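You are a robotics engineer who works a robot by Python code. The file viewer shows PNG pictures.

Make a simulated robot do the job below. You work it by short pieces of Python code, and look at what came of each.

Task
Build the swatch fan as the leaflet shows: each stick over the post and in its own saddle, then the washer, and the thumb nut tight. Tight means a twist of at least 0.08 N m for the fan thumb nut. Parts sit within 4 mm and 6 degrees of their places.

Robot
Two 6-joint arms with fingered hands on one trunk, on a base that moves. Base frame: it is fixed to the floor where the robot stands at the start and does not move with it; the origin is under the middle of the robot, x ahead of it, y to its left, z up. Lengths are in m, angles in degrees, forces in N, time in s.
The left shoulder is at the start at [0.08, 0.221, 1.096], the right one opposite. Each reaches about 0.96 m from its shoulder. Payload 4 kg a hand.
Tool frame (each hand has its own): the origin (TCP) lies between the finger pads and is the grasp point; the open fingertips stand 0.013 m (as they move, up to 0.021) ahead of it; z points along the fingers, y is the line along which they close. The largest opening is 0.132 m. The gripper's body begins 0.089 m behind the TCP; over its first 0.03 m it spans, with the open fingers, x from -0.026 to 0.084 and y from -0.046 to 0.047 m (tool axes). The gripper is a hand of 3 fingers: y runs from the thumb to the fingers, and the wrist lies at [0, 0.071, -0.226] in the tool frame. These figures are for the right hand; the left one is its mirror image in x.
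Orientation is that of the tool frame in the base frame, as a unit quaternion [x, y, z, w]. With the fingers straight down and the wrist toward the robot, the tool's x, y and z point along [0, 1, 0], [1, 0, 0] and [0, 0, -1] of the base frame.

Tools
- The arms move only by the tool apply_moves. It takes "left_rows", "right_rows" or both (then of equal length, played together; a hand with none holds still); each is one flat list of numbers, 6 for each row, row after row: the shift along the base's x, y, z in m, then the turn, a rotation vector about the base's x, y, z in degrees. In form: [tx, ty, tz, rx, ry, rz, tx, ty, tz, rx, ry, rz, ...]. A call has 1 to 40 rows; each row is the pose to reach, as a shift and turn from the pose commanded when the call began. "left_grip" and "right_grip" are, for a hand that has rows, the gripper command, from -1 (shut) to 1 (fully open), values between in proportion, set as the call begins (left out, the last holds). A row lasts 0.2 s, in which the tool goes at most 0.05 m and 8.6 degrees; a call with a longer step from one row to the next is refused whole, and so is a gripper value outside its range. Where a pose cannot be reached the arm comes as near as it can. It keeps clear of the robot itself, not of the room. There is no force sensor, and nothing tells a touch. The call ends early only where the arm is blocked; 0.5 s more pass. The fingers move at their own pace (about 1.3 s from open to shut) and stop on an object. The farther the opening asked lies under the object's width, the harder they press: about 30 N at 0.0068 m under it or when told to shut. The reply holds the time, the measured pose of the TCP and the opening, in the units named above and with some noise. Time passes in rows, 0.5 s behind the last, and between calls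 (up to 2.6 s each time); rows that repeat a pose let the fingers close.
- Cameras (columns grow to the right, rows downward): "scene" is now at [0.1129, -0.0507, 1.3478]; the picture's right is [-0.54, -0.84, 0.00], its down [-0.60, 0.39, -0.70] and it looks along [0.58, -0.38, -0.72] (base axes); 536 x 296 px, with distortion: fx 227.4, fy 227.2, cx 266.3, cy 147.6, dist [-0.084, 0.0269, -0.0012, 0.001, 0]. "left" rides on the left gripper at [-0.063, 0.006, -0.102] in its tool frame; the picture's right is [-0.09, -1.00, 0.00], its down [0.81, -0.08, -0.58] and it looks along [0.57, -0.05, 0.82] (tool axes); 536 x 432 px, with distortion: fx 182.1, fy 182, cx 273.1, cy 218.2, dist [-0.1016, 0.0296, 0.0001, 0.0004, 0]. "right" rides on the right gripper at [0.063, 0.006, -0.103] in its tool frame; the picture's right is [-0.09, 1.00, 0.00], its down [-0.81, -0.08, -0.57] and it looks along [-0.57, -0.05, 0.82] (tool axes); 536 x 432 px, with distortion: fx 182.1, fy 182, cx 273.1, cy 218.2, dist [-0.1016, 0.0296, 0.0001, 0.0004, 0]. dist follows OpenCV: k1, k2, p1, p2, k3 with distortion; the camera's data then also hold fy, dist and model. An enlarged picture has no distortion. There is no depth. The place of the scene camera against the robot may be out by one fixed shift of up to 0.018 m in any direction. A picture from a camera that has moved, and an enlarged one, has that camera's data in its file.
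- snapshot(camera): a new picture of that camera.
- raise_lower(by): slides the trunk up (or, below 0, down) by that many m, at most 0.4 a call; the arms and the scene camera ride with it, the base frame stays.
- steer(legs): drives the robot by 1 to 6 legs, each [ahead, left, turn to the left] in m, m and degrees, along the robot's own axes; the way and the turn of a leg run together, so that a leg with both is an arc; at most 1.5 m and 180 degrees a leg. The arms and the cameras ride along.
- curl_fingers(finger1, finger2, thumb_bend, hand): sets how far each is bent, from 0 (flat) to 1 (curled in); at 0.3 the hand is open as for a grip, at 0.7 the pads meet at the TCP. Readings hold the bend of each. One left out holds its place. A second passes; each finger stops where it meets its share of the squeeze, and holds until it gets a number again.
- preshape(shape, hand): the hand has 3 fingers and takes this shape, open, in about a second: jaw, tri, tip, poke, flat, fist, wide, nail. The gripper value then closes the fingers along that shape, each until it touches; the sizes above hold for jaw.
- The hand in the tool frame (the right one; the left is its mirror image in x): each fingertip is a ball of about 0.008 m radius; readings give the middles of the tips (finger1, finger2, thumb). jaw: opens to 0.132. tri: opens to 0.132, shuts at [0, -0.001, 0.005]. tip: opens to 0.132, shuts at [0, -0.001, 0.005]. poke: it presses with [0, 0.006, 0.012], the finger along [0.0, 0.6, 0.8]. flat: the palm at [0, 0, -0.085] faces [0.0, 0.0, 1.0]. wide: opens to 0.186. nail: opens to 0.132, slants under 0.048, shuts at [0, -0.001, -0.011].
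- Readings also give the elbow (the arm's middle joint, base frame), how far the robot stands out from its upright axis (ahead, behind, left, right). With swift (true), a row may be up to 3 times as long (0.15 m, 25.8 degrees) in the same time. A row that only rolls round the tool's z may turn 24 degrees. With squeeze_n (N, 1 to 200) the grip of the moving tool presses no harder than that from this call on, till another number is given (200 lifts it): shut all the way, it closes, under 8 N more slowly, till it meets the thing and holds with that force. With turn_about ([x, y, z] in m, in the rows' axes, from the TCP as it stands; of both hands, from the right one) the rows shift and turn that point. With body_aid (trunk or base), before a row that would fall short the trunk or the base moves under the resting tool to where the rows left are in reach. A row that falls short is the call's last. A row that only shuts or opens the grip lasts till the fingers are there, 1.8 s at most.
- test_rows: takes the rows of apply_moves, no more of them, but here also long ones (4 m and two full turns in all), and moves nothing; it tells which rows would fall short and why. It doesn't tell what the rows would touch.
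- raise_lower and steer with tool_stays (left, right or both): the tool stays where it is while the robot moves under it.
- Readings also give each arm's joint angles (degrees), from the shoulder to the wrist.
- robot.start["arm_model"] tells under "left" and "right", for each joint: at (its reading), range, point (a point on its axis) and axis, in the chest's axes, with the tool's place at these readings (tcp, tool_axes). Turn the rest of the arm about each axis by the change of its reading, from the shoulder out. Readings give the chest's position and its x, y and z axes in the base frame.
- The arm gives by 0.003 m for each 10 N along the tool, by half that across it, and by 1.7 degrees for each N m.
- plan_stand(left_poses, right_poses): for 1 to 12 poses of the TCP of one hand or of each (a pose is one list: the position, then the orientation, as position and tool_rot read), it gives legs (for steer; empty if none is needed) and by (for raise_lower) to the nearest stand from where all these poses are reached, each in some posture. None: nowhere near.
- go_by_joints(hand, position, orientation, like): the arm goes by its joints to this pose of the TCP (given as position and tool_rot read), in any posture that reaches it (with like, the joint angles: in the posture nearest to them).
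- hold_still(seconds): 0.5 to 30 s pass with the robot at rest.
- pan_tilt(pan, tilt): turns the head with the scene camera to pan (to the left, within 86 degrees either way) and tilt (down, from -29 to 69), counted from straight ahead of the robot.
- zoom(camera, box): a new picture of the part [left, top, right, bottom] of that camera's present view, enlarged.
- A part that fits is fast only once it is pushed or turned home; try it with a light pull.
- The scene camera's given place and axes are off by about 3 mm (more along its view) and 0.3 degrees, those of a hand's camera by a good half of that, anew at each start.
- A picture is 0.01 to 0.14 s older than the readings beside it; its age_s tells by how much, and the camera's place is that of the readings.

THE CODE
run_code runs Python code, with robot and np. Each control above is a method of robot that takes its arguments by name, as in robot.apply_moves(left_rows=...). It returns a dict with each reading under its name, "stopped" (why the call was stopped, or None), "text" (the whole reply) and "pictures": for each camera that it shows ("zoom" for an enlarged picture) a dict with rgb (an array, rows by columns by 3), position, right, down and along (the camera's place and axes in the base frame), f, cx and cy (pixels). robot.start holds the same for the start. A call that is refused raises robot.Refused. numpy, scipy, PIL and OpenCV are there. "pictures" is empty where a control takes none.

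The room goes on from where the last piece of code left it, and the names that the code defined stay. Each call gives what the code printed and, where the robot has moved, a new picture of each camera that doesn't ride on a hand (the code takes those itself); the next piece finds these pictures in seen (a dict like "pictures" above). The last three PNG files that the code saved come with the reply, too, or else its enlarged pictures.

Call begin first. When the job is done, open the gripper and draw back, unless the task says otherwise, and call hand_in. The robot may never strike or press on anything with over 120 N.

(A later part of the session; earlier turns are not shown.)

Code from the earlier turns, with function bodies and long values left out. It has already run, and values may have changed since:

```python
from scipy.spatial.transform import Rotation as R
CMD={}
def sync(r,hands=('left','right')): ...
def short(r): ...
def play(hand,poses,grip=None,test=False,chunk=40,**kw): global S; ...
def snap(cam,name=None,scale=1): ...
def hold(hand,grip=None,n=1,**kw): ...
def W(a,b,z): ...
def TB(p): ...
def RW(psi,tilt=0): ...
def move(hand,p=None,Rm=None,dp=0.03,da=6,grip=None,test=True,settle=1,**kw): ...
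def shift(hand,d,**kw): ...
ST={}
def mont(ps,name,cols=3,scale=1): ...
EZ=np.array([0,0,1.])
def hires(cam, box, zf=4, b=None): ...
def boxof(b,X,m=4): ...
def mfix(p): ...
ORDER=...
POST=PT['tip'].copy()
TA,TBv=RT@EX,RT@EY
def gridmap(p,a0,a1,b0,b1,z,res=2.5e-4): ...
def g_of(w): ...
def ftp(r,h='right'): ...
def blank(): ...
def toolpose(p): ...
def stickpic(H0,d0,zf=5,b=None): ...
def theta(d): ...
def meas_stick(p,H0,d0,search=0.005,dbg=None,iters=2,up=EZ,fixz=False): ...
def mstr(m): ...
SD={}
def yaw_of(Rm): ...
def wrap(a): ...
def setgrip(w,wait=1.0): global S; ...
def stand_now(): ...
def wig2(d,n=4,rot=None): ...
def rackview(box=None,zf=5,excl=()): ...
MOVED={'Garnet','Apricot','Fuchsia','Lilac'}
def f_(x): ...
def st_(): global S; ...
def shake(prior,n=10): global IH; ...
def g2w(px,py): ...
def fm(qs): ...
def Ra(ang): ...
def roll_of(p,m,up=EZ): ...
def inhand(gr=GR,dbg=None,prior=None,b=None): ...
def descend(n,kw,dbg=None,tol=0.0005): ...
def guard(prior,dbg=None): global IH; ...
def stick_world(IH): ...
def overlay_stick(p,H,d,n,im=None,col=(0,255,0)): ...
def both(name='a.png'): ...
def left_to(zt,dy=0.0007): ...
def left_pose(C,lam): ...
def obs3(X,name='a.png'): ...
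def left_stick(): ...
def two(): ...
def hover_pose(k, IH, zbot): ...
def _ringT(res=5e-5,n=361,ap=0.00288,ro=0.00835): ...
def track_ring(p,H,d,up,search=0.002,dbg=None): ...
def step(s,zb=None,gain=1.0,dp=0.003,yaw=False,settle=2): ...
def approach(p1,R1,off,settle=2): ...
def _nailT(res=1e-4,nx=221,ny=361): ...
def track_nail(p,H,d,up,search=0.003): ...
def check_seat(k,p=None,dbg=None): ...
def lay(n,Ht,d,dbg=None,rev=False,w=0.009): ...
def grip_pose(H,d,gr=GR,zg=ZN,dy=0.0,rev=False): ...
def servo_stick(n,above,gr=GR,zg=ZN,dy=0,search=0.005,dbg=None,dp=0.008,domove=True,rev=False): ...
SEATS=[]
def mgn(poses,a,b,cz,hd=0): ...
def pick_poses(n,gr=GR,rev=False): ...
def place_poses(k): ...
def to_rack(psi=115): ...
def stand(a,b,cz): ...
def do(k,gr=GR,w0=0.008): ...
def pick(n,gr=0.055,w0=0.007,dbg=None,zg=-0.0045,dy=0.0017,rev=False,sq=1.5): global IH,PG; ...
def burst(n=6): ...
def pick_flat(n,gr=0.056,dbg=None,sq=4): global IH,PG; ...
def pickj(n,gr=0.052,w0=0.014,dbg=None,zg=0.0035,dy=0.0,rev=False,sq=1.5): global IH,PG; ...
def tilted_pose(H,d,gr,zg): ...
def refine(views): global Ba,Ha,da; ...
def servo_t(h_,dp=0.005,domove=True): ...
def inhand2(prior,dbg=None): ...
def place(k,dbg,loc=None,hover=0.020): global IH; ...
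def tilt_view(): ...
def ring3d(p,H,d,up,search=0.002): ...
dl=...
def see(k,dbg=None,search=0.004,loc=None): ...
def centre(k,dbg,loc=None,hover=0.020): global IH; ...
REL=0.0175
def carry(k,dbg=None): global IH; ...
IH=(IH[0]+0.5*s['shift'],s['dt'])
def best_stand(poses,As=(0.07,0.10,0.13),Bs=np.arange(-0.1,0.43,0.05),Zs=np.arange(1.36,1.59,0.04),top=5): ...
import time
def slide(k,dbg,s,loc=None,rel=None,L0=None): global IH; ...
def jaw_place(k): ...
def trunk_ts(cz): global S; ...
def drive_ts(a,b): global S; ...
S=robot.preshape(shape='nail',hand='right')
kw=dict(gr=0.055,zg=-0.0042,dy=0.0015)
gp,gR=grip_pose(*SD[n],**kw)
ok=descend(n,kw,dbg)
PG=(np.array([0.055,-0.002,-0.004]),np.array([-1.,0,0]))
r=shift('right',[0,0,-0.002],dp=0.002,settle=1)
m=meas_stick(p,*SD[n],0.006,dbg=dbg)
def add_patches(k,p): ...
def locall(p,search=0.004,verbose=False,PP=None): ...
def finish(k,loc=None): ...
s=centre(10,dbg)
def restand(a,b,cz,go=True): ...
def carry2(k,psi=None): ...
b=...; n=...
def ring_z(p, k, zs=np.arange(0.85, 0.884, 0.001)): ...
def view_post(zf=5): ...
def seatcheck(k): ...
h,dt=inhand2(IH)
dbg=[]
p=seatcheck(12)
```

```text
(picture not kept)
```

```python
SEATS.append(p); print(add_patches(12,p)); ST.pop('Lilac',None)
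k=12; setgrip(0.009,1.0)
ih=(np.array([0.052,0,0.003]),np.array([-1.,0,0])); p1,R1=hover_pose(k,ih,POST[2]+0.005)
move('right',p1+EZ*0.01,R1,settle=2)
def tpos():
    p=view_post(); tp,tR=toolpose(p); return tp+tR@ih[0],tR
def logstep(H0,R0):
    H,tR=tpos(); print((R0.T@(H-H0)*1e3).round(2),np.degrees(R0.T@R.from_matrix(tR@R0.T).as_rotvec()).round(2),S['right_joint angles'],S['chest position'][2])
for rep in range(3):
    approach(p1,R1,EZ*0.007); H0,R0=tpos(); print('rep',rep,S['right_joint angles'])
    for i in range(4):
        move('right',CMD['right'][0]-EZ*0.003,dp=0.002,settle=1); logstep(H0,R0)
move('right',p1+EZ*0.02); blank()
```

```text
7
rep 0 [12.9, 24.0, 0.0, 50.7, -32.1, -99.2, -52.8]
[-0.31 -0.15  2.56] [-0.05 -0.05 -0.  ] [13.0, 24.2, 0.0, 50.0, -32.0, -98.7, -52.5] 1.5752
[-0.46 -0.2   5.31] [0.01 0.01 0.01] [13.0, 24.5, 0.0, 48.9, -32.0, -98.1, -52.1] 1.5752
[-0.14  0.55  8.24] [-0.03  0.    0.01] [12.9, 24.8, 0.0, 47.9, -31.9, -97.5, -51.6] 1.5752
[-0.3   0.47 10.88] [ 0.02  0.05 -0.03] [12.9, 25.2, 0.0, 46.9, -31.8, -96.9, -51.3] 1.5752
rep 1 [13.0, 23.8, 0.0, 51.3, -32.1, -99.5, -53.0]
[-0.74  0.55  2.62] [ 0.04 -0.01  0.02] [13.0, 24.2, 0.0, 50.2, -32.0, -98.9, -52.6] 1.5752
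[-0.82  0.48  6.2 ] [0.03 0.03 0.03] [13.0, 24.5, 0.0, 49.0, -32.0, -98.1, -52.1] 1.5752
[-0.15  0.93  9.21] [-0.   -0.01  0.02] [12.9, 24.8, 0.0, 48.0, -31.9, -97.6, -51.6] 1.5752
[-0.56  0.82 12.39] [-0.02 -0.03 -0.03] [12.9, 25.2, 0.0, 46.8, -31.9, -96.9, -51.3] 1.5752
rep 2 [13.0, 24.0, 0.0, 51.0, -32.1, -99.4, -52.9]
[ 0.1  -0.36  3.43] [-0.03 -0.03 -0.01] [13.0, 24.2, 0.0, 50.1, -32.0, -98.7, -52.6] 1.5752
[0.23 0.86 6.62] [-0.03 -0.05  0.02] [12.9, 24.7, 0.0, 48.7, -31.9, -98.1, -52.0] 1.5752
[ 0.46  0.51 10.04] [-0.09 -0.06  0.01] [12.9, 24.9, 0.0, 47.7, -31.9, -97.4, -51.6] 1.5752
[ 0.15  0.56 12.31] [-0.01  0.03 -0.03] [12.9, 25.2, 0.0, 46.8, -31.9, -96.9, -51.3] 1.5752
at 1948 s; pictures: scene, n.png
```

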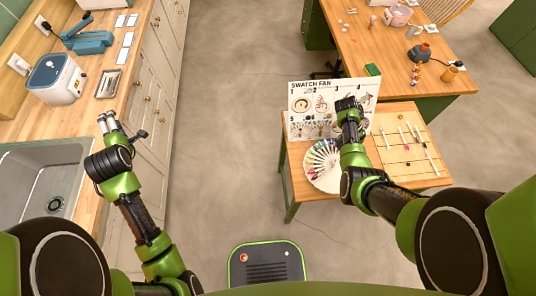

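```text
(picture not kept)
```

```python
for rep in range(2):
    p1,R1=hover_pose(k,ih,POST[2]+0.005)
    approach(p1,R1,EZ*0.007); H0,R0=tpos(); print('rep',rep,S['right_joint angles'],S['chest position'][2],S['time_s'])
    for by in((-0.003,-0.003,-0.003,-0.003) if rep==0 else (-0.012,)):
        S=robot.raise_lower(by=by); logstep(H0,R0); print('    ',S['time_s'],S['stopped'])
    S=robot.raise_lower(by=0.012); logstep(H0,R0); sync(S)
blank()
```

```text
rep 0 [12.9, 24.0, 0.0, 51.1, -32.1, -99.5, -52.9] 1.5751 1949.7
[-0.18 -0.03  3.05] [-0.01 -0.02  0.02] [12.9, 24.2, 0.0, 50.1, -32.0, -98.9, -52.5] 1.5751
     1950.5 None
[-0.27 -0.1   6.  ] [-0.01  0.01  0.01] [12.9, 24.2, 0.0, 50.3, -32.0, -99.0, -52.6] 1.5717
     1951.2 None
[-0.18 -0.33  9.25] [-0.03 -0.04  0.01] [12.9, 24.2, 0.0, 50.3, -32.0, -99.0, -52.6] 1.5688
     1951.9 None
[-0.29 -0.35 12.09] [ 0.01  0.05 -0.  ] [12.9, 24.1, 0.0, 50.7, -32.1, -99.2, -52.8] 1.5633
     1952.7 None
[-0.46 -0.4   0.43] [-0.05 -0.09  0.  ] [12.9, 23.8, 0.0, 51.7, -32.1, -99.8, -53.1] 1.5729
rep 1 [13.1, 23.4, 0.0, 52.3, -32.2, -99.9, -53.4] 1.5728 1955.0
[-0.18  0.13 12.04] [ 0.02 -0.03  0.03] [13.1, 23.8, 0.0, 50.9, -32.1, -99.1, -52.9] 1.5651
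     1956.1 None
[-0.17 -0.11  0.34] [-0.02 -0.02  0.01] [13.1, 23.7, 0.0, 51.5, -32.2, -99.4, -53.1] 1.5752
at 1957 s; pictures: scene, n.png
```

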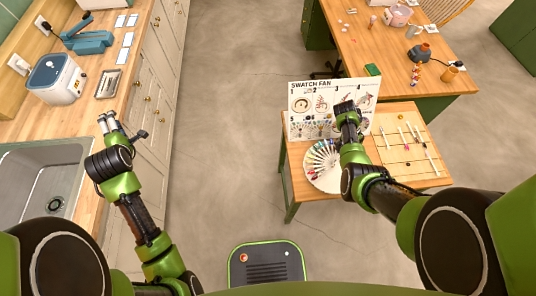

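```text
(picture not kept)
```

```python
def jaw_place(k,h=0.016):
    ih=(np.array([0.052,0,0.004]),np.array([-1.,0,0]))
    return [hover_pose(k,ih,POST[2]+h),hover_pose(k,ih,POST[2]-0.002)]
t0=time.time()
for k in(13,14,15):
    print(ORDER[k],[(b_,a_,round(float(mgn(jaw_place(k),a_,b_,1.582)),1)) for b_ in(0.41,0.45,0.49) for a_ in(0.08,0.105,0.13)])
for k in(14,15,16,17):
    print(ORDER[k],[(b_,z_,round(float(mgn(jaw_place(k),0.125,b_,z_)),1)) for b_ in(0.03,-0.03,-0.09,-0.15) for z_ in(1.52,1.55,1.58)])
print(time.time()-t0)
```

```text
Fuchsia [(0.41, 0.08, -99.0), (0.41, 0.105, 8.6), (0.41, 0.13, 10.5), (0.45, 0.08, -99.0), (0.45, 0.105, 2.3), (0.45, 0.13, 11.8), (0.49, 0.08, -99.0), (0.49, 0.105, -99.0), (0.49, 0.13, 6.8)]
Blush [(0.41, 0.08, -99.0), (0.41, 0.105, 8.4), (0.41, 0.13, 5.9), (0.45, 0.08, -99.0), (0.45, 0.105, -0.4), (0.45, 0.13, 9.5), (0.49, 0.08, -99.0), (0.49, 0.105, -99.0), (0.49, 0.13, 5.1)]
Cocoa [(0.41, 0.08, -99.0), (0.41, 0.105, 5.3), (0.41, 0.13, 2.0), (0.45, 0.08, -99.0), (0.45, 0.105, 2.8), (0.45, 0.13, 5.3), (0.49, 0.08, -99.0), (0.49, 0.105, -99.0), (0.49, 0.13, 5.4)]
Blush [(0.03, 1.52, -99.0), (0.03, 1.55, -99.0), (0.03, 1.58, 3.4), (-0.03, 1.52, -99.0), (-0.03, 1.55, 1.7), (-0.03, 1.58, -99.0), (-0.09, 1.52, 2.4), (-0.09, 1.55, -99.0), (-0.09, 1.58, -99.0), (-0.15, 1.52, -99.0), (-0.15, 1.55, -99.0), (-0.15, 1.58, -99.0)]
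Cocoa [(0.03, 1.52, -99.0), (0.03, 1.55, -99.0), (0.03, 1.58, 3.1), (-0.03, 1.52, -99.0), (-0.03, 1.55, 1.8), (-0.03, 1.58, 6.9), (-0.09, 1.52, 2.3), (-0.09, 1.55, 3.6), (-0.09, 1.58, -99.0), (-0.15, 1.52, -99.0), (-0.15, 1.55, -99.0), (-0.15, 1.58, -99.0)]
Pebble [(0.03, 1.52, -99.0), (0.03, 1.55, -99.0), (0.03, 1.58, 5.1), (-0.03, 1.52, -99.0), (-0.03, 1.55, 4.5), (-0.03, 1.58, 10.5), (-0.09, 1.52, 5.2), (-0.09, 1.55, 11.0), (-0.09, 1.58, -0.3), (-0.15, 1.52, 7.7), (-0.15, 1.55, -99.0), (-0.15, 1.58, -99.0)]
Jet [(0.03, 1.52, 0.0), (0.03, 1.55, 4.5), (0.03, 1.58, 9.4), (-0.03, 1.52, 5.0), (-0.03, 1.55, 9.6), (-0.03, 1.58, 14.7), (-0.09, 1.52, 10.7), (-0.09, 1.55, 15.6), (-0.09, 1.58, 10.8), (-0.15, 1.52, 14.2), (-0.15, 1.55, 7.4), (-0.15, 1.58, -99.0)]
4.887191534042358
at 1957 s; pictures: none, as the robot has not moved
```

```python
def turn_to(psi,p=None,step=40,da=6):
    # turn through the side where the wrist can pass (through psi 0)
    p0=CMD['right'][0]; p=p0 if p is None else p; a0=wrap(yaw_of(CMD['right'][1])); n=max(1,int(np.ceil(abs(psi-a0)/da)),int(np.ceil(np.linalg.norm(p-p0)/0.02)))
    ps=[(p0+(p-p0)*t,RW(a0+(psi-a0)*t)) for t in np.linspace(0,1,n+1)[1:]]; play('right',ps+[ps[-1]],test=True,chunk=40)
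move('right',CMD['right'][0]*[1,1,0]+EZ*0.912,grip=g_of(0.016))
move('right',W(0.57,-0.16,0.912),RW(55)); move('right',W(0.57,-0.22,0.87),RW(70))
restand(0.125,0.15,1.575)
print([round(mgn([(W(0.57,-0.25,0.86),RW(ps_))],0.125,0.15,1.575),1) for ps_ in range(-90,91,20)])
turn_to(-90,W(0.57,-0.25,0.86))
restand(0.125,-0.07,1.45)
print(mgn(pick_poses('Fuchsia',0.055),*stand_now()[:2],S['chest position'][2]),S['right_joint angles']); blank()
```

```text
margins trunk first 8, drive first 20
  stand [ 0.131  0.142 -0.4  ] tcp [ 0.5686 -0.2253  0.8688]
[np.float64(17.9), np.float64(11.2), np.float64(7.2), np.float64(5.5), np.float64(6.2), np.float64(9.3), np.float64(14.9), np.float64(23.2), np.float64(26.4), np.float64(28.9)]
  margins trunk first -99, drive first 16
  stand [ 0.123 -0.066 -0.1  ] tcp [ 0.5686 -0.2457  0.8615]
  chest [0.0948, -0.1057, 1.4494] tcp [ 0.5689 -0.2462  0.8619]
17.743652129351442 [4.4, -2.3, 0.0, 100.9, 40.2, -99.8, 91.8]
at 1980 s; pictures: scene, n.png
```

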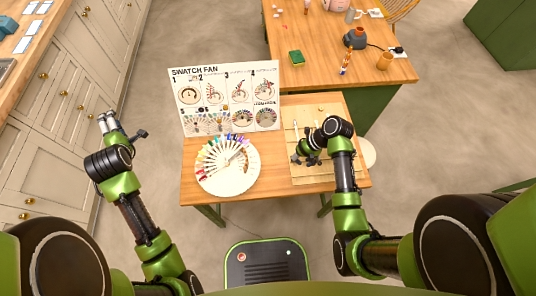

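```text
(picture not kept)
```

```python
dbg=[]
pickj('Fuchsia',gr=0.053,w0=0.014,dbg=dbg)
mont(dbg,'a.png',1,0.5); blank()
```

```text
H [ 0.7808 -0.3453  0.8181] th -179.88 L 94.11 w 8.86 hd 6.11 n 79 off 0.00 sc 126 | err tool [ 0.19  0.42 -0.2 ] rot [-0.24 -0.11  0.12]
  w 7.9 gap 7.3 [[11.9, 11.9, 5.4], [-11.8, 11.4, 4.8], [0.6, -12.0, 5.0]][0.67, 0.67, 0.68]
  in hand: hole [53.4   0.13  2.34] yaw 0.24 roll 2.8 w 8.81 hd 5.95 n 69 off 0.05
at 1996 s; pictures: scene, a.png, n.png
```

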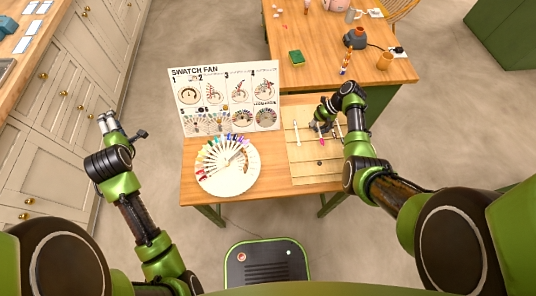

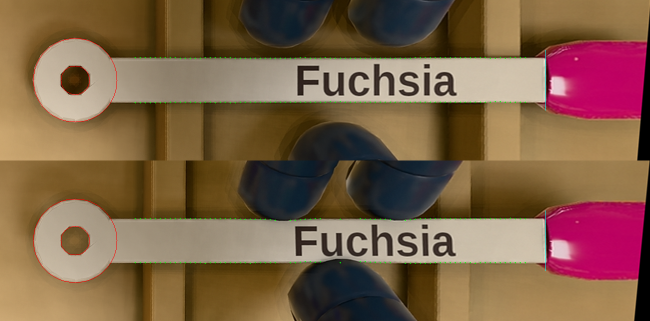

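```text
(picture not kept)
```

```python
shift('right',[0,0,0.012],dp=0.008)
move('right',W(0.58,-0.27,0.855),RW(-90),dp=0.02,da=5); inhand2(IH)
restand(0.125,0.10,1.58); inhand2(IH)
turn_to(70,W(0.57,-0.22,0.855),da=5); h,dt=inhand2(IH); blank()
```

```text
in hand2 [53.4   0.08  2.34] yaw 0.27 sc 1.27 1.25
  margins trunk first 20, drive first 2
  chest [0.0947, -0.1062, 1.5801] tcp [ 0.5813 -0.272   0.8538]
  stand [ 0.125  0.098 -0.2  ] tcp [ 0.5792 -0.2742  0.8542]
  in hand2 [53.45  0.08  2.4 ] yaw 0.27 sc 1.28 1.26
  in hand2 [53.54  0.13  2.51] yaw 0.30 sc 1.36 1.18
at 2013 s; pictures: scene, n.png
```

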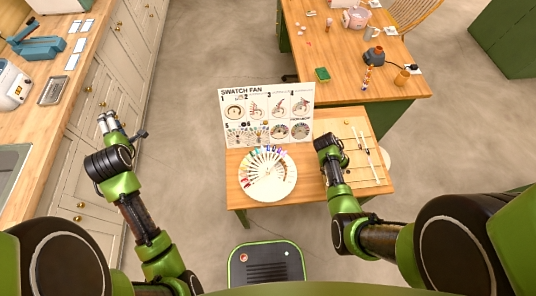

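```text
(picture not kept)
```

```python
def tdown(dz):
    global S
    S=robot.raise_lower(by=-float(dz)); p0,R0=CMD['right']; CMD['right']=(p0-EZ*dz,R0); pl,Rl=CMD['left']; CMD['left']=(pl-EZ*dz,Rl)
    if short(S): print(S['text']); raise RuntimeError('trunk')
def slide_t(k,dbg,s,rel=None):
    global IH
    rel=REL if rel is None else rel; n=0; nb=0; L0=s['dL']
    while True:
        bound=s['dL']-L0<-0.0012
        if bound and nb>=1 and np.linalg.norm(s['e'])<0.00035: L0=s['dL']; bound=False
        if s['tcp']<rel+0.001 and not bound: break
        nb=nb+1 if bound else 0; assert nb<4,'stays bound'
        if bound: move('right',CMD['right'][0]+s['e']*0.6,dp=0.002,settle=1)
        else: tdown(min(0.005,s['tcp']-rel))
        s1=see(k,dbg if n==0 else None); n+=1
        assert s1['dL']>-0.006 and np.abs(s1['shift']).max()<0.0025 and s1['sc2']>0.45 and s1['sc']>0.35 and abs(s1['roll'])<11,'stick moved in hand'
        s=s1
    assert abs(s['dyaw'])<1.5
    finish(k)
restand(0.128,0.42,1.58); h,dt=inhand2(IH); assert abs(h[2]-IH[0][2])<0.0012
print(mgn(jaw_place(13),*stand_now()[:2],S['chest position'][2]))
dbg=[]
carry2(13); s=centre(13,dbg,hover=0.014); slide_t(13,dbg,s)
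mont(dbg,'a.png',2,0.5); blank()
```

```text
margins trunk first -99, drive first -99
Traceback (most recent call last):
  File "code175", line 20, in <module>
    restand(0.128,0.42,1.58); h,dt=inhand2(IH); assert abs(h[2]-IH[0][2])<0.0012
    ~~~~~~~^^^^^^^^^^^^^^^^^
  File "code158", line 5, in restand
    assert max(m1,m2)>3
           ^^^^^^^^^^^^
AssertionError
at 2013 s; pictures: none, as the robot has not moved
```

```python
move('right',W(0.57,-0.16,0.87),RW(65),dp=0.02,da=5)
restand(0.128,0.42,1.58); h,dt=inhand2(IH); assert abs(h[2]-IH[0][2])<0.0012
print(mgn(jaw_place(13),*stand_now()[:2],S['chest position'][2]))
dbg=[]
carry2(13); s=centre(13,dbg,hover=0.014); slide_t(13,dbg,s)
mont(dbg,'a.png',2,0.5); blank()
```

```text
margins trunk first 15, drive first 15
  stand [0.126 0.421 0.   ] tcp [ 0.5709 -0.1591  0.8679]
  in hand2 [53.47  0.12  2.68] yaw 0.36 sc 1.38 1.18
11.24370484413916
  n68 sh [0.1 0.1] sc 1.2 1.2 dL -0.3 roll 3| e [-3.46  0.44] tip 14.6 tcp 45.7 yaw -0.3
  n67 sh [ 0. -0.] sc 1.3 1.2 dL -0.4 roll 3| e [ 0.55 -1.08] tip 2.4 tcp 33.3 yaw 0.2
  n67 sh [ 0. -0.] sc 1.3 1.2 dL -0.4 roll 3| e [ 0.22 -0.75] tip 2.0 tcp 33.0 yaw 0.1
  n67 sh [-0. -0.] sc 1.3 1.2 dL -0.3 roll 3| e [ 0.24 -0.45] tip 2.2 tcp 33.2 yaw 0.1
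  n67 sh [ 0.  -0.1] sc 1.2 1.2 dL -0.3 roll 3| e [ 0.57 -0.32] tip -2.6 tcp 28.4 yaw 0.1
  n68 sh [ 0.6 -0.8] sc 0.6 0.3 dL -3.7 roll 50| e [-0.82 -0.51] tip -4.3 tcp 23.2 yaw -0.3
Traceback (most recent call last):
  File "code176", line 5, in <module>
    carry2(13); s=centre(13,dbg,hover=0.014); slide_t(13,dbg,s)
                                              ~~~~~~~^^^^^^^^^^
  File "code175", line 16, in slide_t
    assert s1['dL']>-0.006 and np.abs(s1['shift']).max()<0.0025 and s1['sc2']>0.45 and s1['sc']>0.35 and abs(s1['roll'])<11,'stick moved in hand'
           ^^^^^^^^^^^^^^^^^^^^^^^^^^^^^^^^^^^^^^^^^^^^^^^^^^^^^^^^^^^^^^^^^^^^^^^^^^^^^^^^^^^^^^^^^^^^^^^^^^^^^^^^^^^^^^^^
AssertionError: stick moved in hand
at 2032 s; pictures: scene, 7139_zoom.png, 7140_zoom.png, 7141_zoom.png
```

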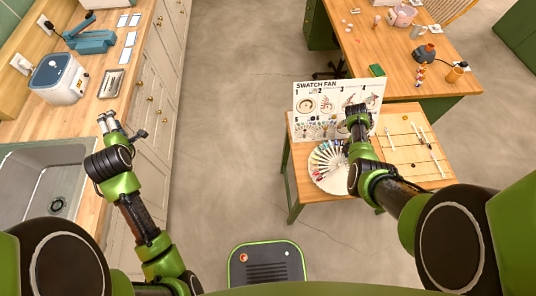

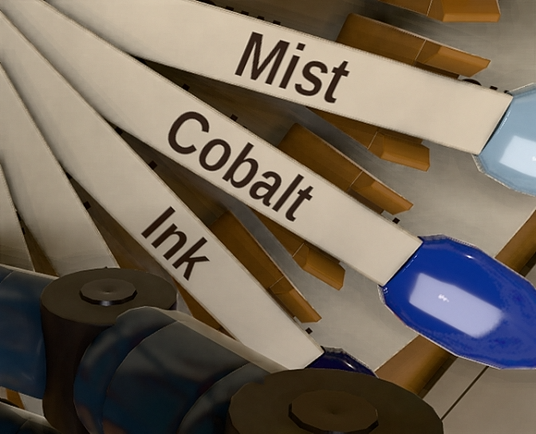

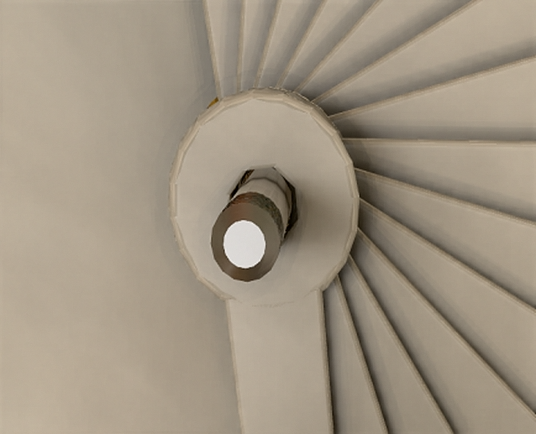

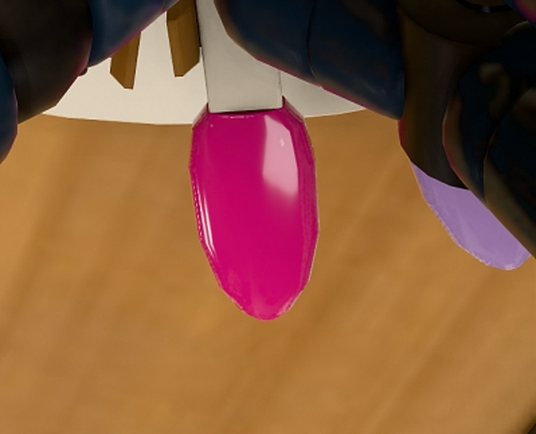

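```python
print(ftp(S))
move('right',CMD['right'][0]*[1,1,0]+EZ*0.908,dp=0.005)
p=seatcheck(13); blank()
```

```text
w 0.0 gap -3.9 [[11.8, 5.3, 5.1], [-11.4, 5.9, 4.8], [0.1, -6.8, 4.0]][0.71, 0.71, 0.7]
  seat check Fuchsia: ring off [-0.45 -0.35] nail off [ 0.5 -0.5] sc 0.88 1.28
at 2036 s; pictures: scene, b.png, n.png
```

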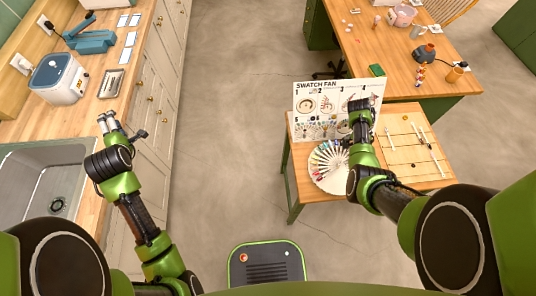

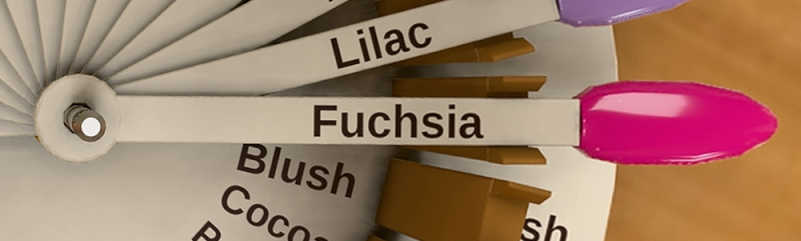

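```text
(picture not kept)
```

```python
SEATS.append(p); print(add_patches(13,p)); ST.pop('Fuchsia',None)
dbg=[]
move('right',W(0.57,-0.16,0.908),RW(60),grip=g_of(0.016)); move('right',W(0.57,-0.16,0.89),RW(80))
restand(0.123,0.12,1.52); print(mgn(pick_poses('Blush',0.052),*stand_now()[:2],S['chest position'][2]))
pickj('Blush',gr=0.052,w0=0.014,dbg=dbg)
mont(dbg,'a.png',1,0.5); blank()
```

```text
12
  margins trunk first 17, drive first 17
  stand [ 0.127  0.116 -0.1  ] tcp [ 0.5695 -0.1574  0.8922]
  chest [0.1626, 0.0633, 1.5223] tcp [ 0.5694 -0.1571  0.8927]
22.332625806077505
  H [ 0.5149 -0.4451  0.8174] th 3.70 L 94.10 w 8.89 hd 6.11 n 79 off 0.00 sc 106 | err tool [-0.4   0.21  0.52] rot [ 0.17 -0.1  -0.35]
  w 6.8 gap 8.1 [[12.0, 10.5, 5.4], [-11.5, 12.1, 5.2], [0.1, -13.1, 4.4]][0.69, 0.68, 0.68]
  in hand: hole [51.47 -3.88  3.9 ] yaw 3.05 roll 0.5 w 9.01 hd 6.05 n 57 off -0.07
at 2063 s; pictures: scene, a.png, n.png
```

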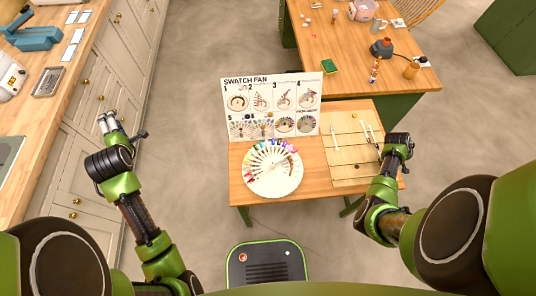

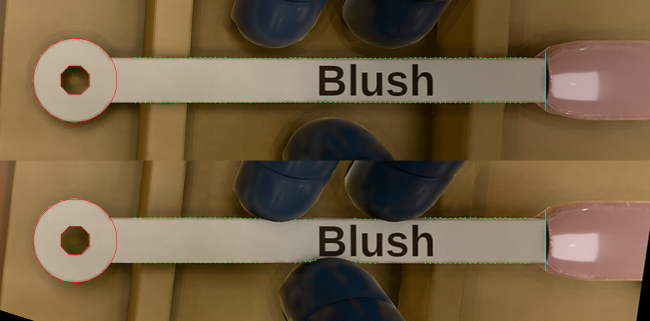

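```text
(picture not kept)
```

```python
def drop_t(k,dbg,s,depth=0.005):
    dz=min(s['zb']-POST[2]+depth,s['tcp']-REL); f0=ftp(S)
    tdown(dz); s1=see(k,dbg); print(f0,'\n',ftp(S))
    assert s1['dL']-s['dL']>-0.0015 and np.abs(s1['shift']).max()<0.002 and s1['sc2']>0.45 and s1['sc']>0.5 and abs(s1['roll'])<11 and np.linalg.norm(s1['e'])<0.0011,'not on the post?'
    assert abs(s1['dyaw'])<1.2
    finish(k)
def finish(k,loc=None):
    setgrip(0.013,0.5); shift('right',[0,0,0.012],dp=0.003); move('right',CMD['right'][0]*[1,1,0]+EZ*0.908,dp=0.015)
    p=seatcheck(k); SEATS.append(p); print('  patches',add_patches(k,p)); ST.pop(ORDER[k],None)
shift('right',[0,0,0.012],dp=0.008)
move('right',W(0.57,-0.22,0.86),RW(80),dp=0.02,da=5); move('right',W(0.57,-0.16,0.87),RW(60),dp=0.02,da=5); inhand2(IH)
restand(0.128,0.43,1.582); h,dt=inhand2(IH); assert abs(h[2]-IH[0][2])<0.0012
print(mgn([hover_pose(14,IH,POST[2]+z_) for z_ in(0.014,0)],*stand_now()[:2],S['chest position'][2]))
dbg=[]
carry2(14); s=centre(14,dbg,hover=0.014)
mont(dbg,'a.png',2,0.5); blank()
```

```text
in hand2 [51.41 -3.88  3.96] yaw 3.12 sc 1.46 1.05
  margins trunk first 11, drive first 12
  stand [0.125 0.43  0.   ] tcp [ 0.5717 -0.165   0.8698]
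  chest [0.2742, 0.3526, 1.5821] tcp [ 0.5724 -0.165   0.8679]
  in hand2 [51.3  -3.94  4.07] yaw 3.21 sc 1.49 1.05
8.231866100727771
  n63 sh [-0.1 -0.1] sc 1.3 1.2 dL -0.1 roll 1| e [-3.06  0.27] tip 13.4 tcp 43.6 yaw -0.3
  n64 sh [-0.1  0. ] sc 1.3 1.3 dL -0.3 roll 1| e [1.41 0.33] tip 1.9 tcp 32.0 yaw 0.1
  n63 sh [0. 0.] sc 1.3 1.2 dL -0.3 roll 1| e [ 0.35 -0.41] tip 2.6 tcp 32.7 yaw 0.2
at 2084 s; pictures: scene, a.png, n.png
```

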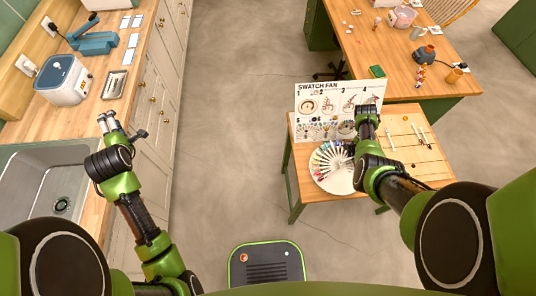

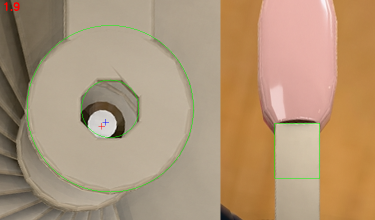

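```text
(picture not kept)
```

```python
dbg=[]
try: drop_t(14,dbg,s)
finally: mont(dbg,'a.png',2,0.5); blank()
```

```text
n63 sh [-0.5 -0.9] sc 1.2 0.9 dL -4.2 roll 4| e [ 1.2  -0.04] tip -0.8 tcp 25.4 yaw -0.7
w 6.8 gap 8.1 [[12.0, 10.5, 5.4], [-11.5, 12.1, 5.2], [0.1, -13.1, 4.4]][0.69, 0.68, 0.68] 
 w 6.8 gap 6.2 [[12.1, 8.9, 4.7], [-12.0, 10.9, 5.3], [-0.4, -12.6, 4.1]][0.69, 0.68, 0.67]
Traceback (most recent call last):
  File "code180", line 2, in <module>
    try: drop_t(14,dbg,s)
         ~~~~~~^^^^^^^^^^
  File "code179", line 4, in drop_t
    assert s1['dL']-s['dL']>-0.0015 and np.abs(s1['shift']).max()<0.002 and s1['sc2']>0.45 and s1['sc']>0.5 and abs(s1['roll'])<11 and np.linalg.norm(s1['e'])<0.0011,'not on the post?'
           ^^^^^^^^^^^^^^^^^^^^^^^^^^^^^^^^^^^^^^^^^^^^^^^^^^^^^^^^^^^^^^^^^^^^^^^^^^^^^^^^^^^^^^^^^^^^^^^^^^^^^^^^^^^^^^^^^^^^^^^^^^^^^^^^^^^^^^^^^^^^^^^^^^^^^^^^^^
AssertionError: not on the post?
at 2085 s; pictures: scene, a.png, n.png
```

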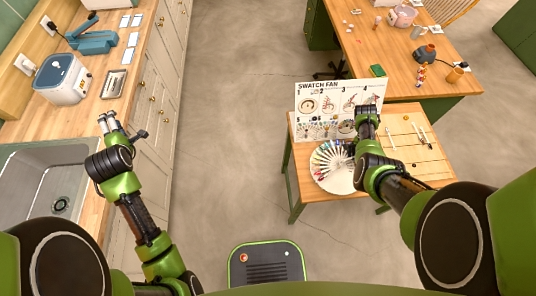

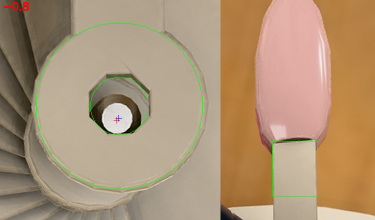

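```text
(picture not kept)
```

```python
dbg=[]
s=see(14); move('right',CMD['right'][0]+s['e']*0.8,dp=0.002,settle=2); s=see(14,dbg); print(ftp(S))
mont(dbg,'a.png',2,0.7); blank()
```

```text
n63 sh [-0.5 -0.9] sc 1.2 0.9 dL -4.2 roll 4| e [ 1.2  -0.04] tip -0.8 tcp 25.4 yaw -0.7
  n61 sh [-0.5 -0.9] sc 1.3 0.9 dL -4.2 roll 4| e [ 0.27 -0.42] tip -1.6 tcp 24.6 yaw -0.7
w 6.8 gap 6.2 [[12.1, 8.9, 4.7], [-12.0, 10.9, 5.3], [-0.4, -12.6, 4.1]][0.69, 0.68, 0.67]
at 2086 s; pictures: scene, a.png, n.png
```

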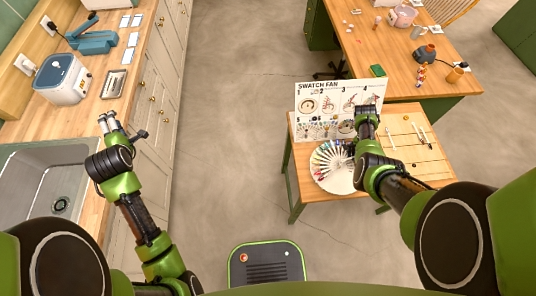

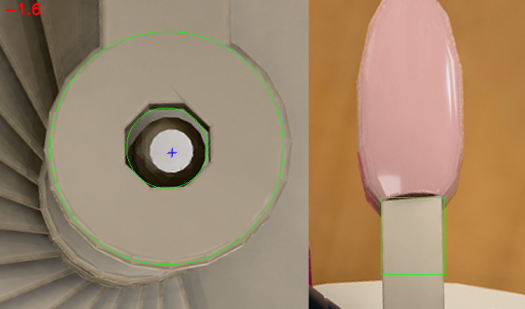

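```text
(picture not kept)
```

```python
dbg=[]
tdown(0.0062); s=see(14,dbg); print(ftp(S))
mont(dbg,'a.png',2,0.7); blank()
```

```text
n65 sh [0.6 0.4] sc 0.6 0.2 dL 0.3 roll nan| e [-0.15 -0.68] tip -12.1 tcp 18.5 yaw 0.5
w 2.5 gap 1.2 [[12.1, 6.5, 5.2], [-12.1, 8.5, 5.0], [-0.1, -10.0, 3.9]][0.71, 0.7, 0.69]
at 2087 s; pictures: scene, a.png, n.png
```

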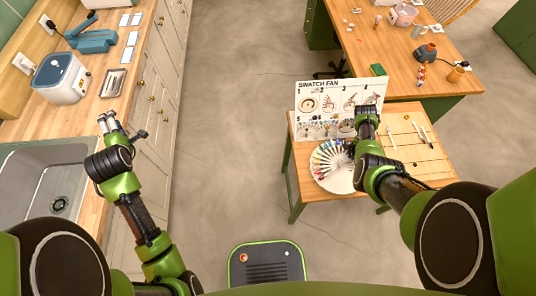

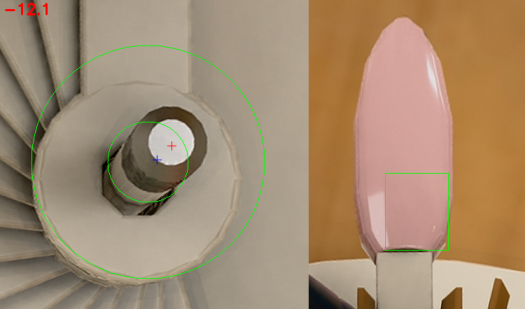

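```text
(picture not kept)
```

```python
move('right',CMD['right'][0]*[1,1,0]+EZ*0.905,dp=0.005)
p=seatcheck(14); blank()
```

```text
seat check Blush: ring off [-0.5  -0.45] nail off [-0.7 -0.7] sc 0.86 1.15
at 2090 s; pictures: scene, b.png, n.png
```

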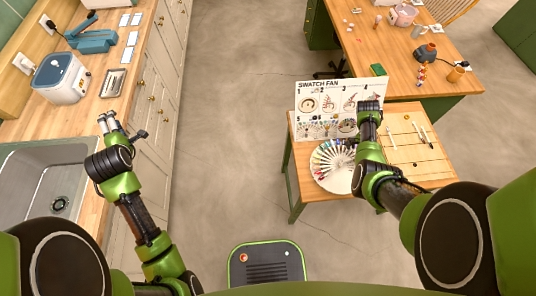

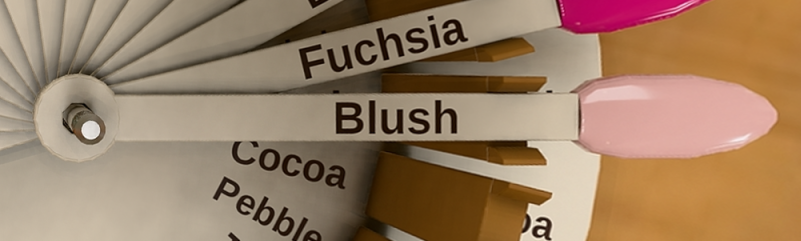

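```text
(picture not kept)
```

```python
SEATS.append(p); print(add_patches(14,p)); ST.pop('Blush',None)
move('right',W(0.57,-0.16,0.905),RW(50),grip=g_of(0.016)); move('right',W(0.57,-0.16,0.89),RW(70))
restand(0.125,0.13,1.575)
turn_to(-90,W(0.57,-0.27,0.865))
restand(0.125,-0.07,1.44)
n='Cocoa'; kw=dict(gr=0.060,zg=-0.0030,dy=0.0015); gp,gR=grip_pose(*SD[n],**kw)
print(mgn([(gp,gR),(gp+EZ*0.05,gR)],*stand_now()[:2],S['chest position'][2]))
move('right',gp*[1,1,0]+EZ*0.87,gR)
S=robot.preshape(shape='nail',hand='right')
move('right',gp*[1,1,0]+EZ*0.865,gR,grip=g_of(0.015),settle=5,squeeze_n=8)
move('right',gp+EZ*0.025,gR,settle=2); setgrip(0.007,1.5)
dbg=[]; servo_stick(n,0.012,dbg=dbg,**kw); print(TB(SD[n][0]),theta(SD[n][1]))
b=snap('right'); p=mfix(hires('right',boxof(b,[W(a,bb,0.815) for a in (0.66,0.83) for bb in (-0.46,-0.36)]),4,b))
mont([gridmap(p,0.64,0.85,-0.48,-0.34,0.8183,3e-4)],'b.png',1)
mont(dbg,'a.png',1,0.6); blank()
```

```text
9
  margins trunk first 19, drive first 18
  chest [0.2738, 0.3525, 1.5737] tcp [ 0.5693 -0.1602  0.8898]
  stand [0.126 0.129 0.2  ] tcp [ 0.5714 -0.1584  0.8905]
TEST right hand would fall short: row 12, 13, 14, 15, 16, 17 (row 12: joint 5 at its end (1 is at the shoulder); short by 0.004 m and 6.0 degrees; another posture of the arm reaches the last pose; with body_aid the robot looks for a place from which the rows are in reach)
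right fingertips at the last pose, as now bent (base frame): [[0.441, -0.476, 0.86], [0.419, -0.467, 0.86], [0.442, -0.441, 0.861]]
Traceback (most recent call last):
  File "code184", line 4, in <module>
    turn_to(-90,W(0.57,-0.27,0.865))
    ~~~~~~~^^^^^^^^^^^^^^^^^^^^^^^^^
  File "code172", line 4, in turn_to
    ps=[(p0+(p-p0)*t,RW(a0+(psi-a0)*t)) for t in np.linspace(0,1,n+1)[1:]]; play('right',ps+[ps[-1]],test=True,chunk=40)
                                                                            ~~~~^^^^^^^^^^^^^^^^^^^^^^^^^^^^^^^^^^^^^^^^
  File "code11", line 11, in play
    print('TEST',t['text']); raise RuntimeError('not reachable')
                             ^^^^^^^^^^^^^^^^^^^^^^^^^^^^^^^^^^^
RuntimeError: not reachable
at 2100 s; pictures: scene
```

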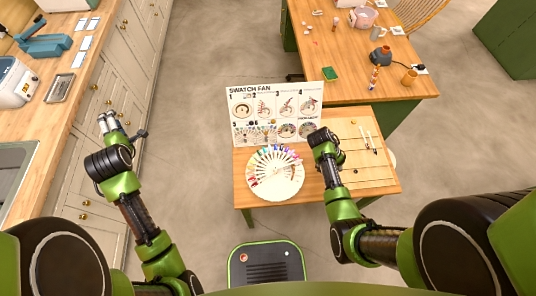

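```python
move('right',W(0.58,-0.27,0.858),RW(70))
turn_to(-90)
restand(0.125,-0.07,1.44)
n='Cocoa'; kw=dict(gr=0.060,zg=-0.0030,dy=0.0015); gp,gR=grip_pose(*SD[n],**kw)
print(mgn([(gp,gR),(gp+EZ*0.05,gR)],*stand_now()[:2],S['chest position'][2]))
move('right',gp*[1,1,0]+EZ*0.87,gR)
S=robot.preshape(shape='nail',hand='right')
move('right',gp*[1,1,0]+EZ*0.865,gR,grip=g_of(0.015),settle=5,squeeze_n=8)
move('right',gp+EZ*0.025,gR,settle=2); setgrip(0.007,1.5)
dbg=[]; servo_stick(n,0.012,dbg=dbg,**kw); print(TB(SD[n][0]),theta(SD[n][1]))
b=snap('right'); p=mfix(hires('right',boxof(b,[W(a,bb,0.815) for a in (0.66,0.83) for bb in (-0.46,-0.36)]),4,b))
mont([gridmap(p,0.64,0.85,-0.48,-0.34,0.8183,3e-4)],'b.png',1)
mont(dbg,'a.png',1,0.6); blank()
```

```text
margins trunk first -99, drive first 13
  stand [ 0.126 -0.071  0.3  ] tcp [ 0.5819 -0.2692  0.8599]
  chest [0.0946, -0.1121, 1.4417] tcp [ 0.582  -0.2696  0.8601]
8.598635828735592
[ 0.8125 -0.4045  0.819 ] -177.159162456849
at 2126 s; pictures: scene, b.png, a.png, n.png
```

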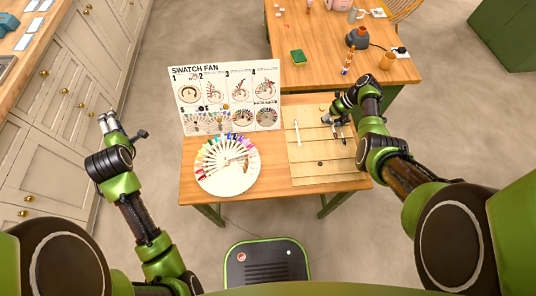

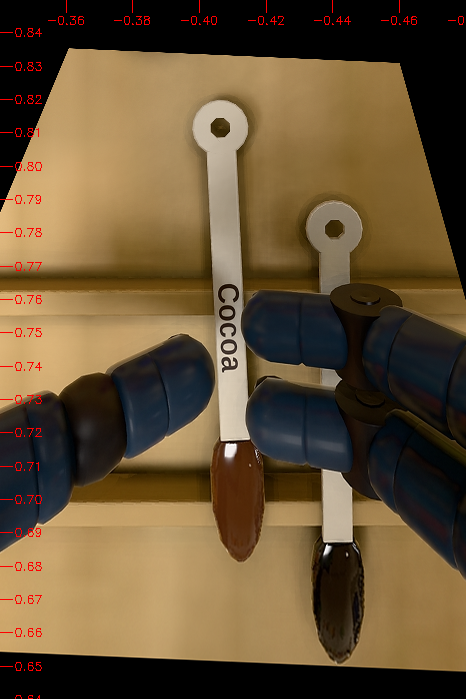

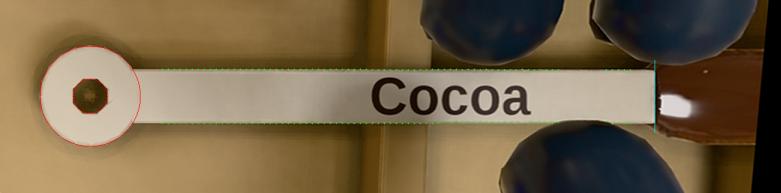

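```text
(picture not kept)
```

```python
dbg=[]
ok=descend(n,kw,dbg); print(ok); assert ok
r=hold('right',-1,n=14,squeeze_n=4); print(ftp(r))
PG=(np.array([0.060,-0.002,-0.003]),np.array([-1.,0,0]))
r=shift('right',[0,0,0.001],dp=0.002,settle=1); guard(PG,dbg)
dl=-TA*0.031+TBv*0.014
move('right',CMD['right'][0]+dl,dp=0.006,settle=2); guard(IH,dbg)
setgrip(0.009,0.5); shift('right',[0,0,0.008],dp=0.003); shift('right',[0,0,0.02],dp=0.008,settle=2)
SD[n][0]=SD[n][0]+dl; p=stickpic(*SD[n]); m=meas_stick(p,*SD[n],0.006,dbg=dbg); print(mstr(m)); SD[n]=[np.r_[m['H'][:2],0.8183],m['d']]; MOVED.add(n)
mont(dbg,'a.png',1,0.5); blank()
```

```text
H [ 0.8122 -0.4051  0.819 ] th -177.24 L 94.10 w 8.98 hd 6.12 n 59 off -0.07 sc 117 | err tool [0.27 0.21 0.56] rot [-0.02  0.04  0.06]
  H [ 0.8129 -0.4042  0.8178] th -177.08 L 94.08 w 8.96 hd 6.15 n 58 off -0.02 sc 127 | err tool [ 0.3  -0.02 -0.7 ] rot [-0.05  0.09  0.03]
  H [ 0.8128 -0.4042  0.8178] th -177.08 L 94.09 w 8.98 hd 6.13 n 59 off -0.09 sc 117 | err tool [ 0.14 -0.09 -0.66] rot [-0.05  0.08  0.03]
False
Traceback (most recent call last):
  File "code186", line 2, in <module>
    ok=descend(n,kw,dbg); print(ok); assert ok
                                            ^^
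AssertionError
at 2131 s; pictures: scene, 7407_zoom.png, 7408_zoom.png, 7409_zoom.png
```

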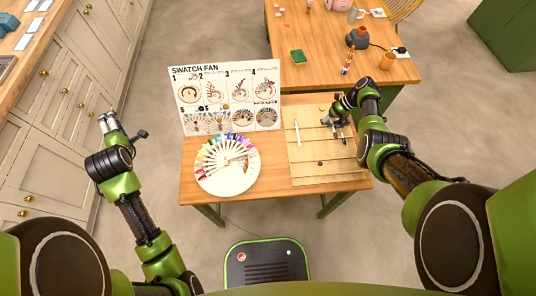

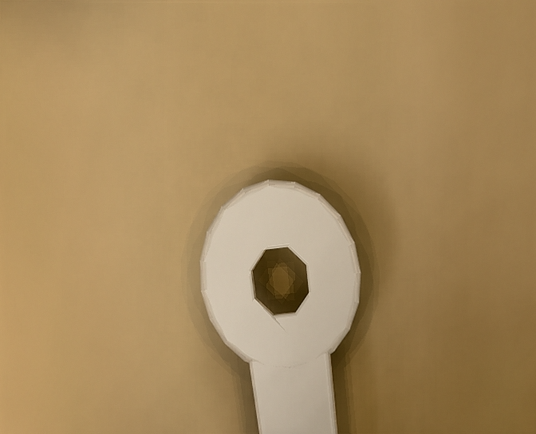

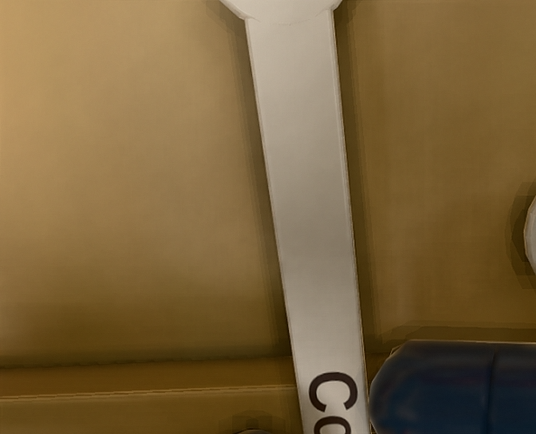

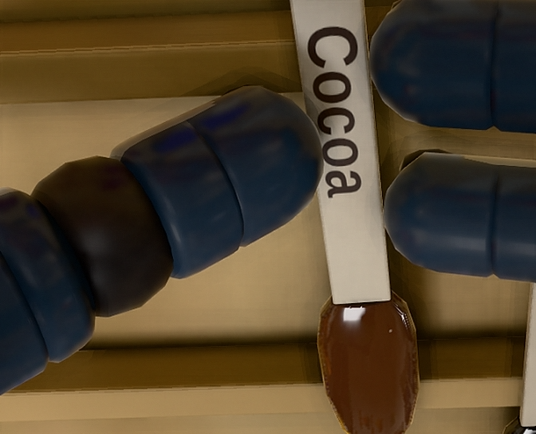

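```python
dbg=[]
dl,p=servo_stick(n,0.0,domove=False,**kw); assert np.abs(dl).max()<0.001
r=hold('right',-1,n=14,squeeze_n=4); print(ftp(r))
PG=(np.array([0.060,-0.002,-0.003]),np.array([-1.,0,0]))
r=shift('right',[0,0,0.0015],dp=0.002,settle=1); guard(PG,dbg)
dl=-TA*0.031+TBv*0.014
move('right',CMD['right'][0]+dl,dp=0.006,settle=2); guard(IH,dbg)
setgrip(0.009,0.5); shift('right',[0,0,0.008],dp=0.003); shift('right',[0,0,0.02],dp=0.008,settle=2)
SD[n][0]=SD[n][0]+dl; p=stickpic(*SD[n]); m=meas_stick(p,*SD[n],0.006,dbg=dbg); print(mstr(m)); SD[n]=[np.r_[m['H'][:2],0.8183],m['d']]; MOVED.add(n)
mont(dbg,'a.png',1,0.5); blank()
```

```text
H [ 0.8119 -0.4044  0.8171] th -177.19 L 94.10 w 8.97 hd 6.11 n 59 off -0.05 sc 112 | err tool [ 0.02 -0.38  0.18] rot [-0.01  0.08  0.01]
w 0.0 gap -1.0 [[11.9, 8.3, -10.2], [-11.6, 3.7, -12.7], [-0.7, -9.3, -9.8]][0.74, 0.76, 0.59]
  in hand: hole [60.02 -5.91 -2.61] yaw 3.91 roll -6.9 w 9.14 hd 6.21 n 34 off -0.19
  in hand: hole [60.04 -6.28 -2.17] yaw 4.23 roll -6.9 w 9.20 hd 6.26 n 35 off -0.19
H [ 0.7808 -0.3846  0.8182] th -173.25 L 94.08 w 8.94 hd 6.14 n 78 off -0.05 sc 135
at 2140 s; pictures: scene, a.png, n.png
```

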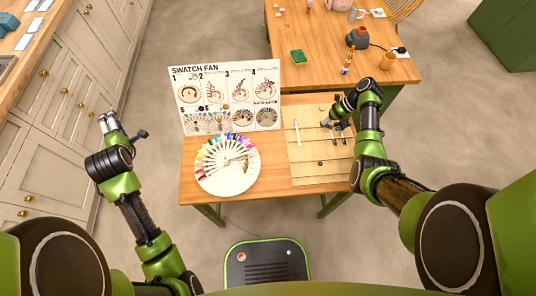

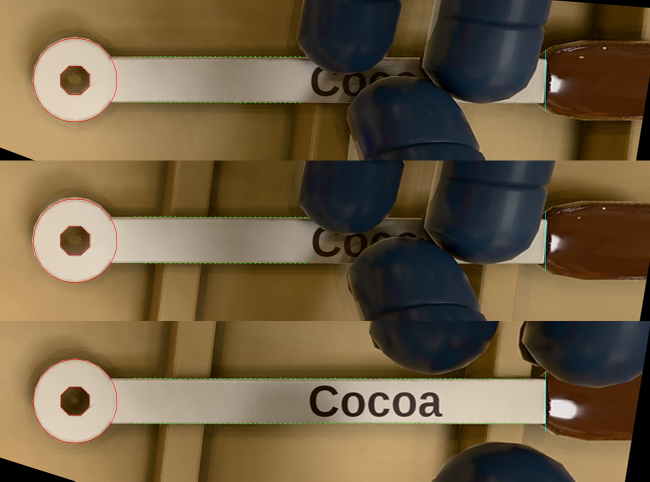

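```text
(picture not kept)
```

```python
dbg=[]
pickj('Cocoa',gr=0.054,w0=0.014,dbg=dbg)
mont(dbg,'a.png',1,0.5); blank()
for st in((0.125,-0.03,1.58),(0.125,-0.05,1.575),(0.125,-0.01,1.585),(0.11,-0.01,1.58)):
    print(st,mgn([hover_pose(15,IH,POST[2]+z_) for z_ in(0.012,-0.006)],*st),mgn([(W(0.58,-0.16,0.885),RW(-60)),(W(0.56,-0.08,0.903),RW(-35))],*st))
```

```text
H [ 0.7811 -0.385   0.8189] th -173.38 L 94.09 w 8.87 hd 6.13 n 79 off 0.05 sc 119 | err tool [ 0.62  0.3  -0.25] rot [-0.1   0.   -0.47]
  w 5.1 gap 7.3 [[11.7, 11.7, 5.5], [-11.6, 11.7, 4.9], [-0.4, -11.9, 4.8]][0.68, 0.68, 0.69]
  in hand: hole [54.75  0.33  3.08] yaw -0.29 roll 1.4 w 8.88 hd 6.12 n 64 off 0.06
(0.125, -0.03, 1.58) 5.507685178658036 9.294503639977222
(0.125, -0.05, 1.575) 1.9624310094422661 10.11877516954894
(0.125, -0.01, 1.585) 7.492924846792977 8.534946265450372
(0.11, -0.01, 1.58) 2.7282114396585833 8.168875913809586
at 2154 s; pictures: scene, a.png, n.png
```

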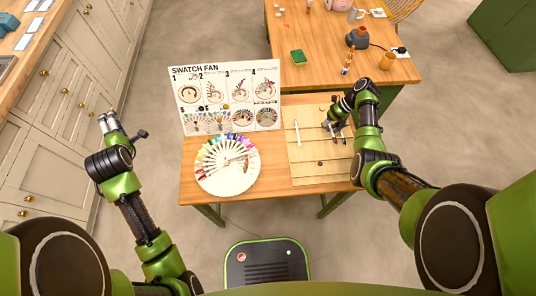

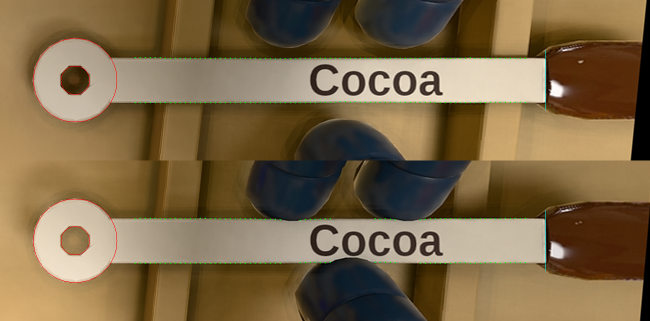

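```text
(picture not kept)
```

```python
shift('right',[0,0,0.012],dp=0.008)
move('right',W(0.58,-0.27,0.855),RW(-85),dp=0.02,da=5); inhand2(IH)
restand(0.128,-0.012,1.584); h,dt=inhand2(IH); assert abs(h[2]-IH[0][2])<0.0012
print(mgn([hover_pose(15,IH,POST[2]+z_) for z_ in(0.012,-0.006)],*stand_now()[:2],S['chest position'][2]))
move('right',W(0.58,-0.16,0.885),RW(-60),dp=0.02,da=5); move('right',W(0.56,-0.08,0.903),RW(-35),dp=0.02,da=5)
dbg=[]
try: s=centre(15,dbg,hover=0.012); print(S['right_joint angles'],ftp(S))
finally: mont(dbg or [np.zeros((8,8,3))],'a.png',2,0.5); blank()
```

```text
in hand2 [54.84  0.33  3.19] yaw -0.29 sc 1.41 1.23
  margins trunk first 17, drive first 5
  chest [0.0955, -0.1127, 1.5805] tcp [ 0.5797 -0.2684  0.8537]
  stand [ 0.128 -0.012  0.2  ] tcp [ 0.5782 -0.2715  0.8535]
  in hand2 [54.89  0.33  3.13] yaw -0.29 sc 1.42 1.22
7.086712354578339
  n67 sh [0.3 0.2] sc 1.3 1.2 dL 0.0 roll 1| e [-3.32  0.08] tip 11.5 tcp 38.5 yaw -0.2
  n67 sh [-0.1 -0.1] sc 1.4 1.2 dL -0.2 roll 1| e [1.68 0.65] tip 1.7 tcp 28.6 yaw -0.2
  n68 sh [-0.   0.1] sc 1.4 1.2 dL -0.2 roll 1| e [ 0.03 -0.83] tip 1.2 tcp 28.0 yaw -0.1
  n68 sh [-0.  -0.1] sc 1.4 1.2 dL -0.2 roll 1| e [ 0.48 -0.07] tip 1.5 tcp 28.2 yaw -0.2
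  n68 sh [ 0.1 -0. ] sc 1.4 1.1 dL -0.1 roll 1| e [0.76 0.7 ] tip 2.0 tcp 28.9 yaw -0.2
  n68 sh [-0.   0.1] sc 1.4 1.2 dL -0.2 roll 1| e [-0.1  -0.47] tip 2.3 tcp 29.2 yaw -0.1
[-26.0, 27.9, 0.0, 43.2, 17.5, -106.8, 26.3] w 5.1 gap 7.3 [[11.7, 11.7, 5.5], [-11.6, 11.7, 4.9], [-0.4, -11.9, 4.8]][0.68, 0.68, 0.69]
at 2176 s; pictures: scene, a.png, n.png
```

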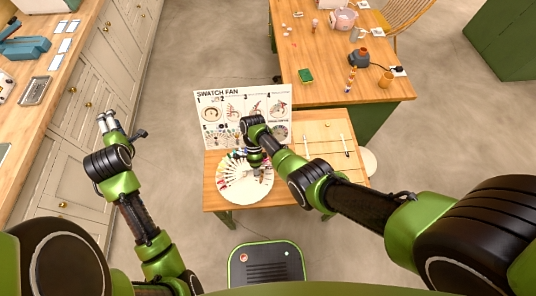

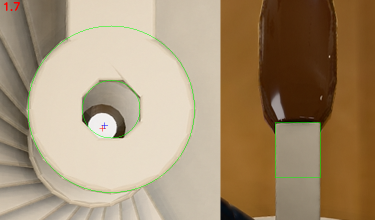

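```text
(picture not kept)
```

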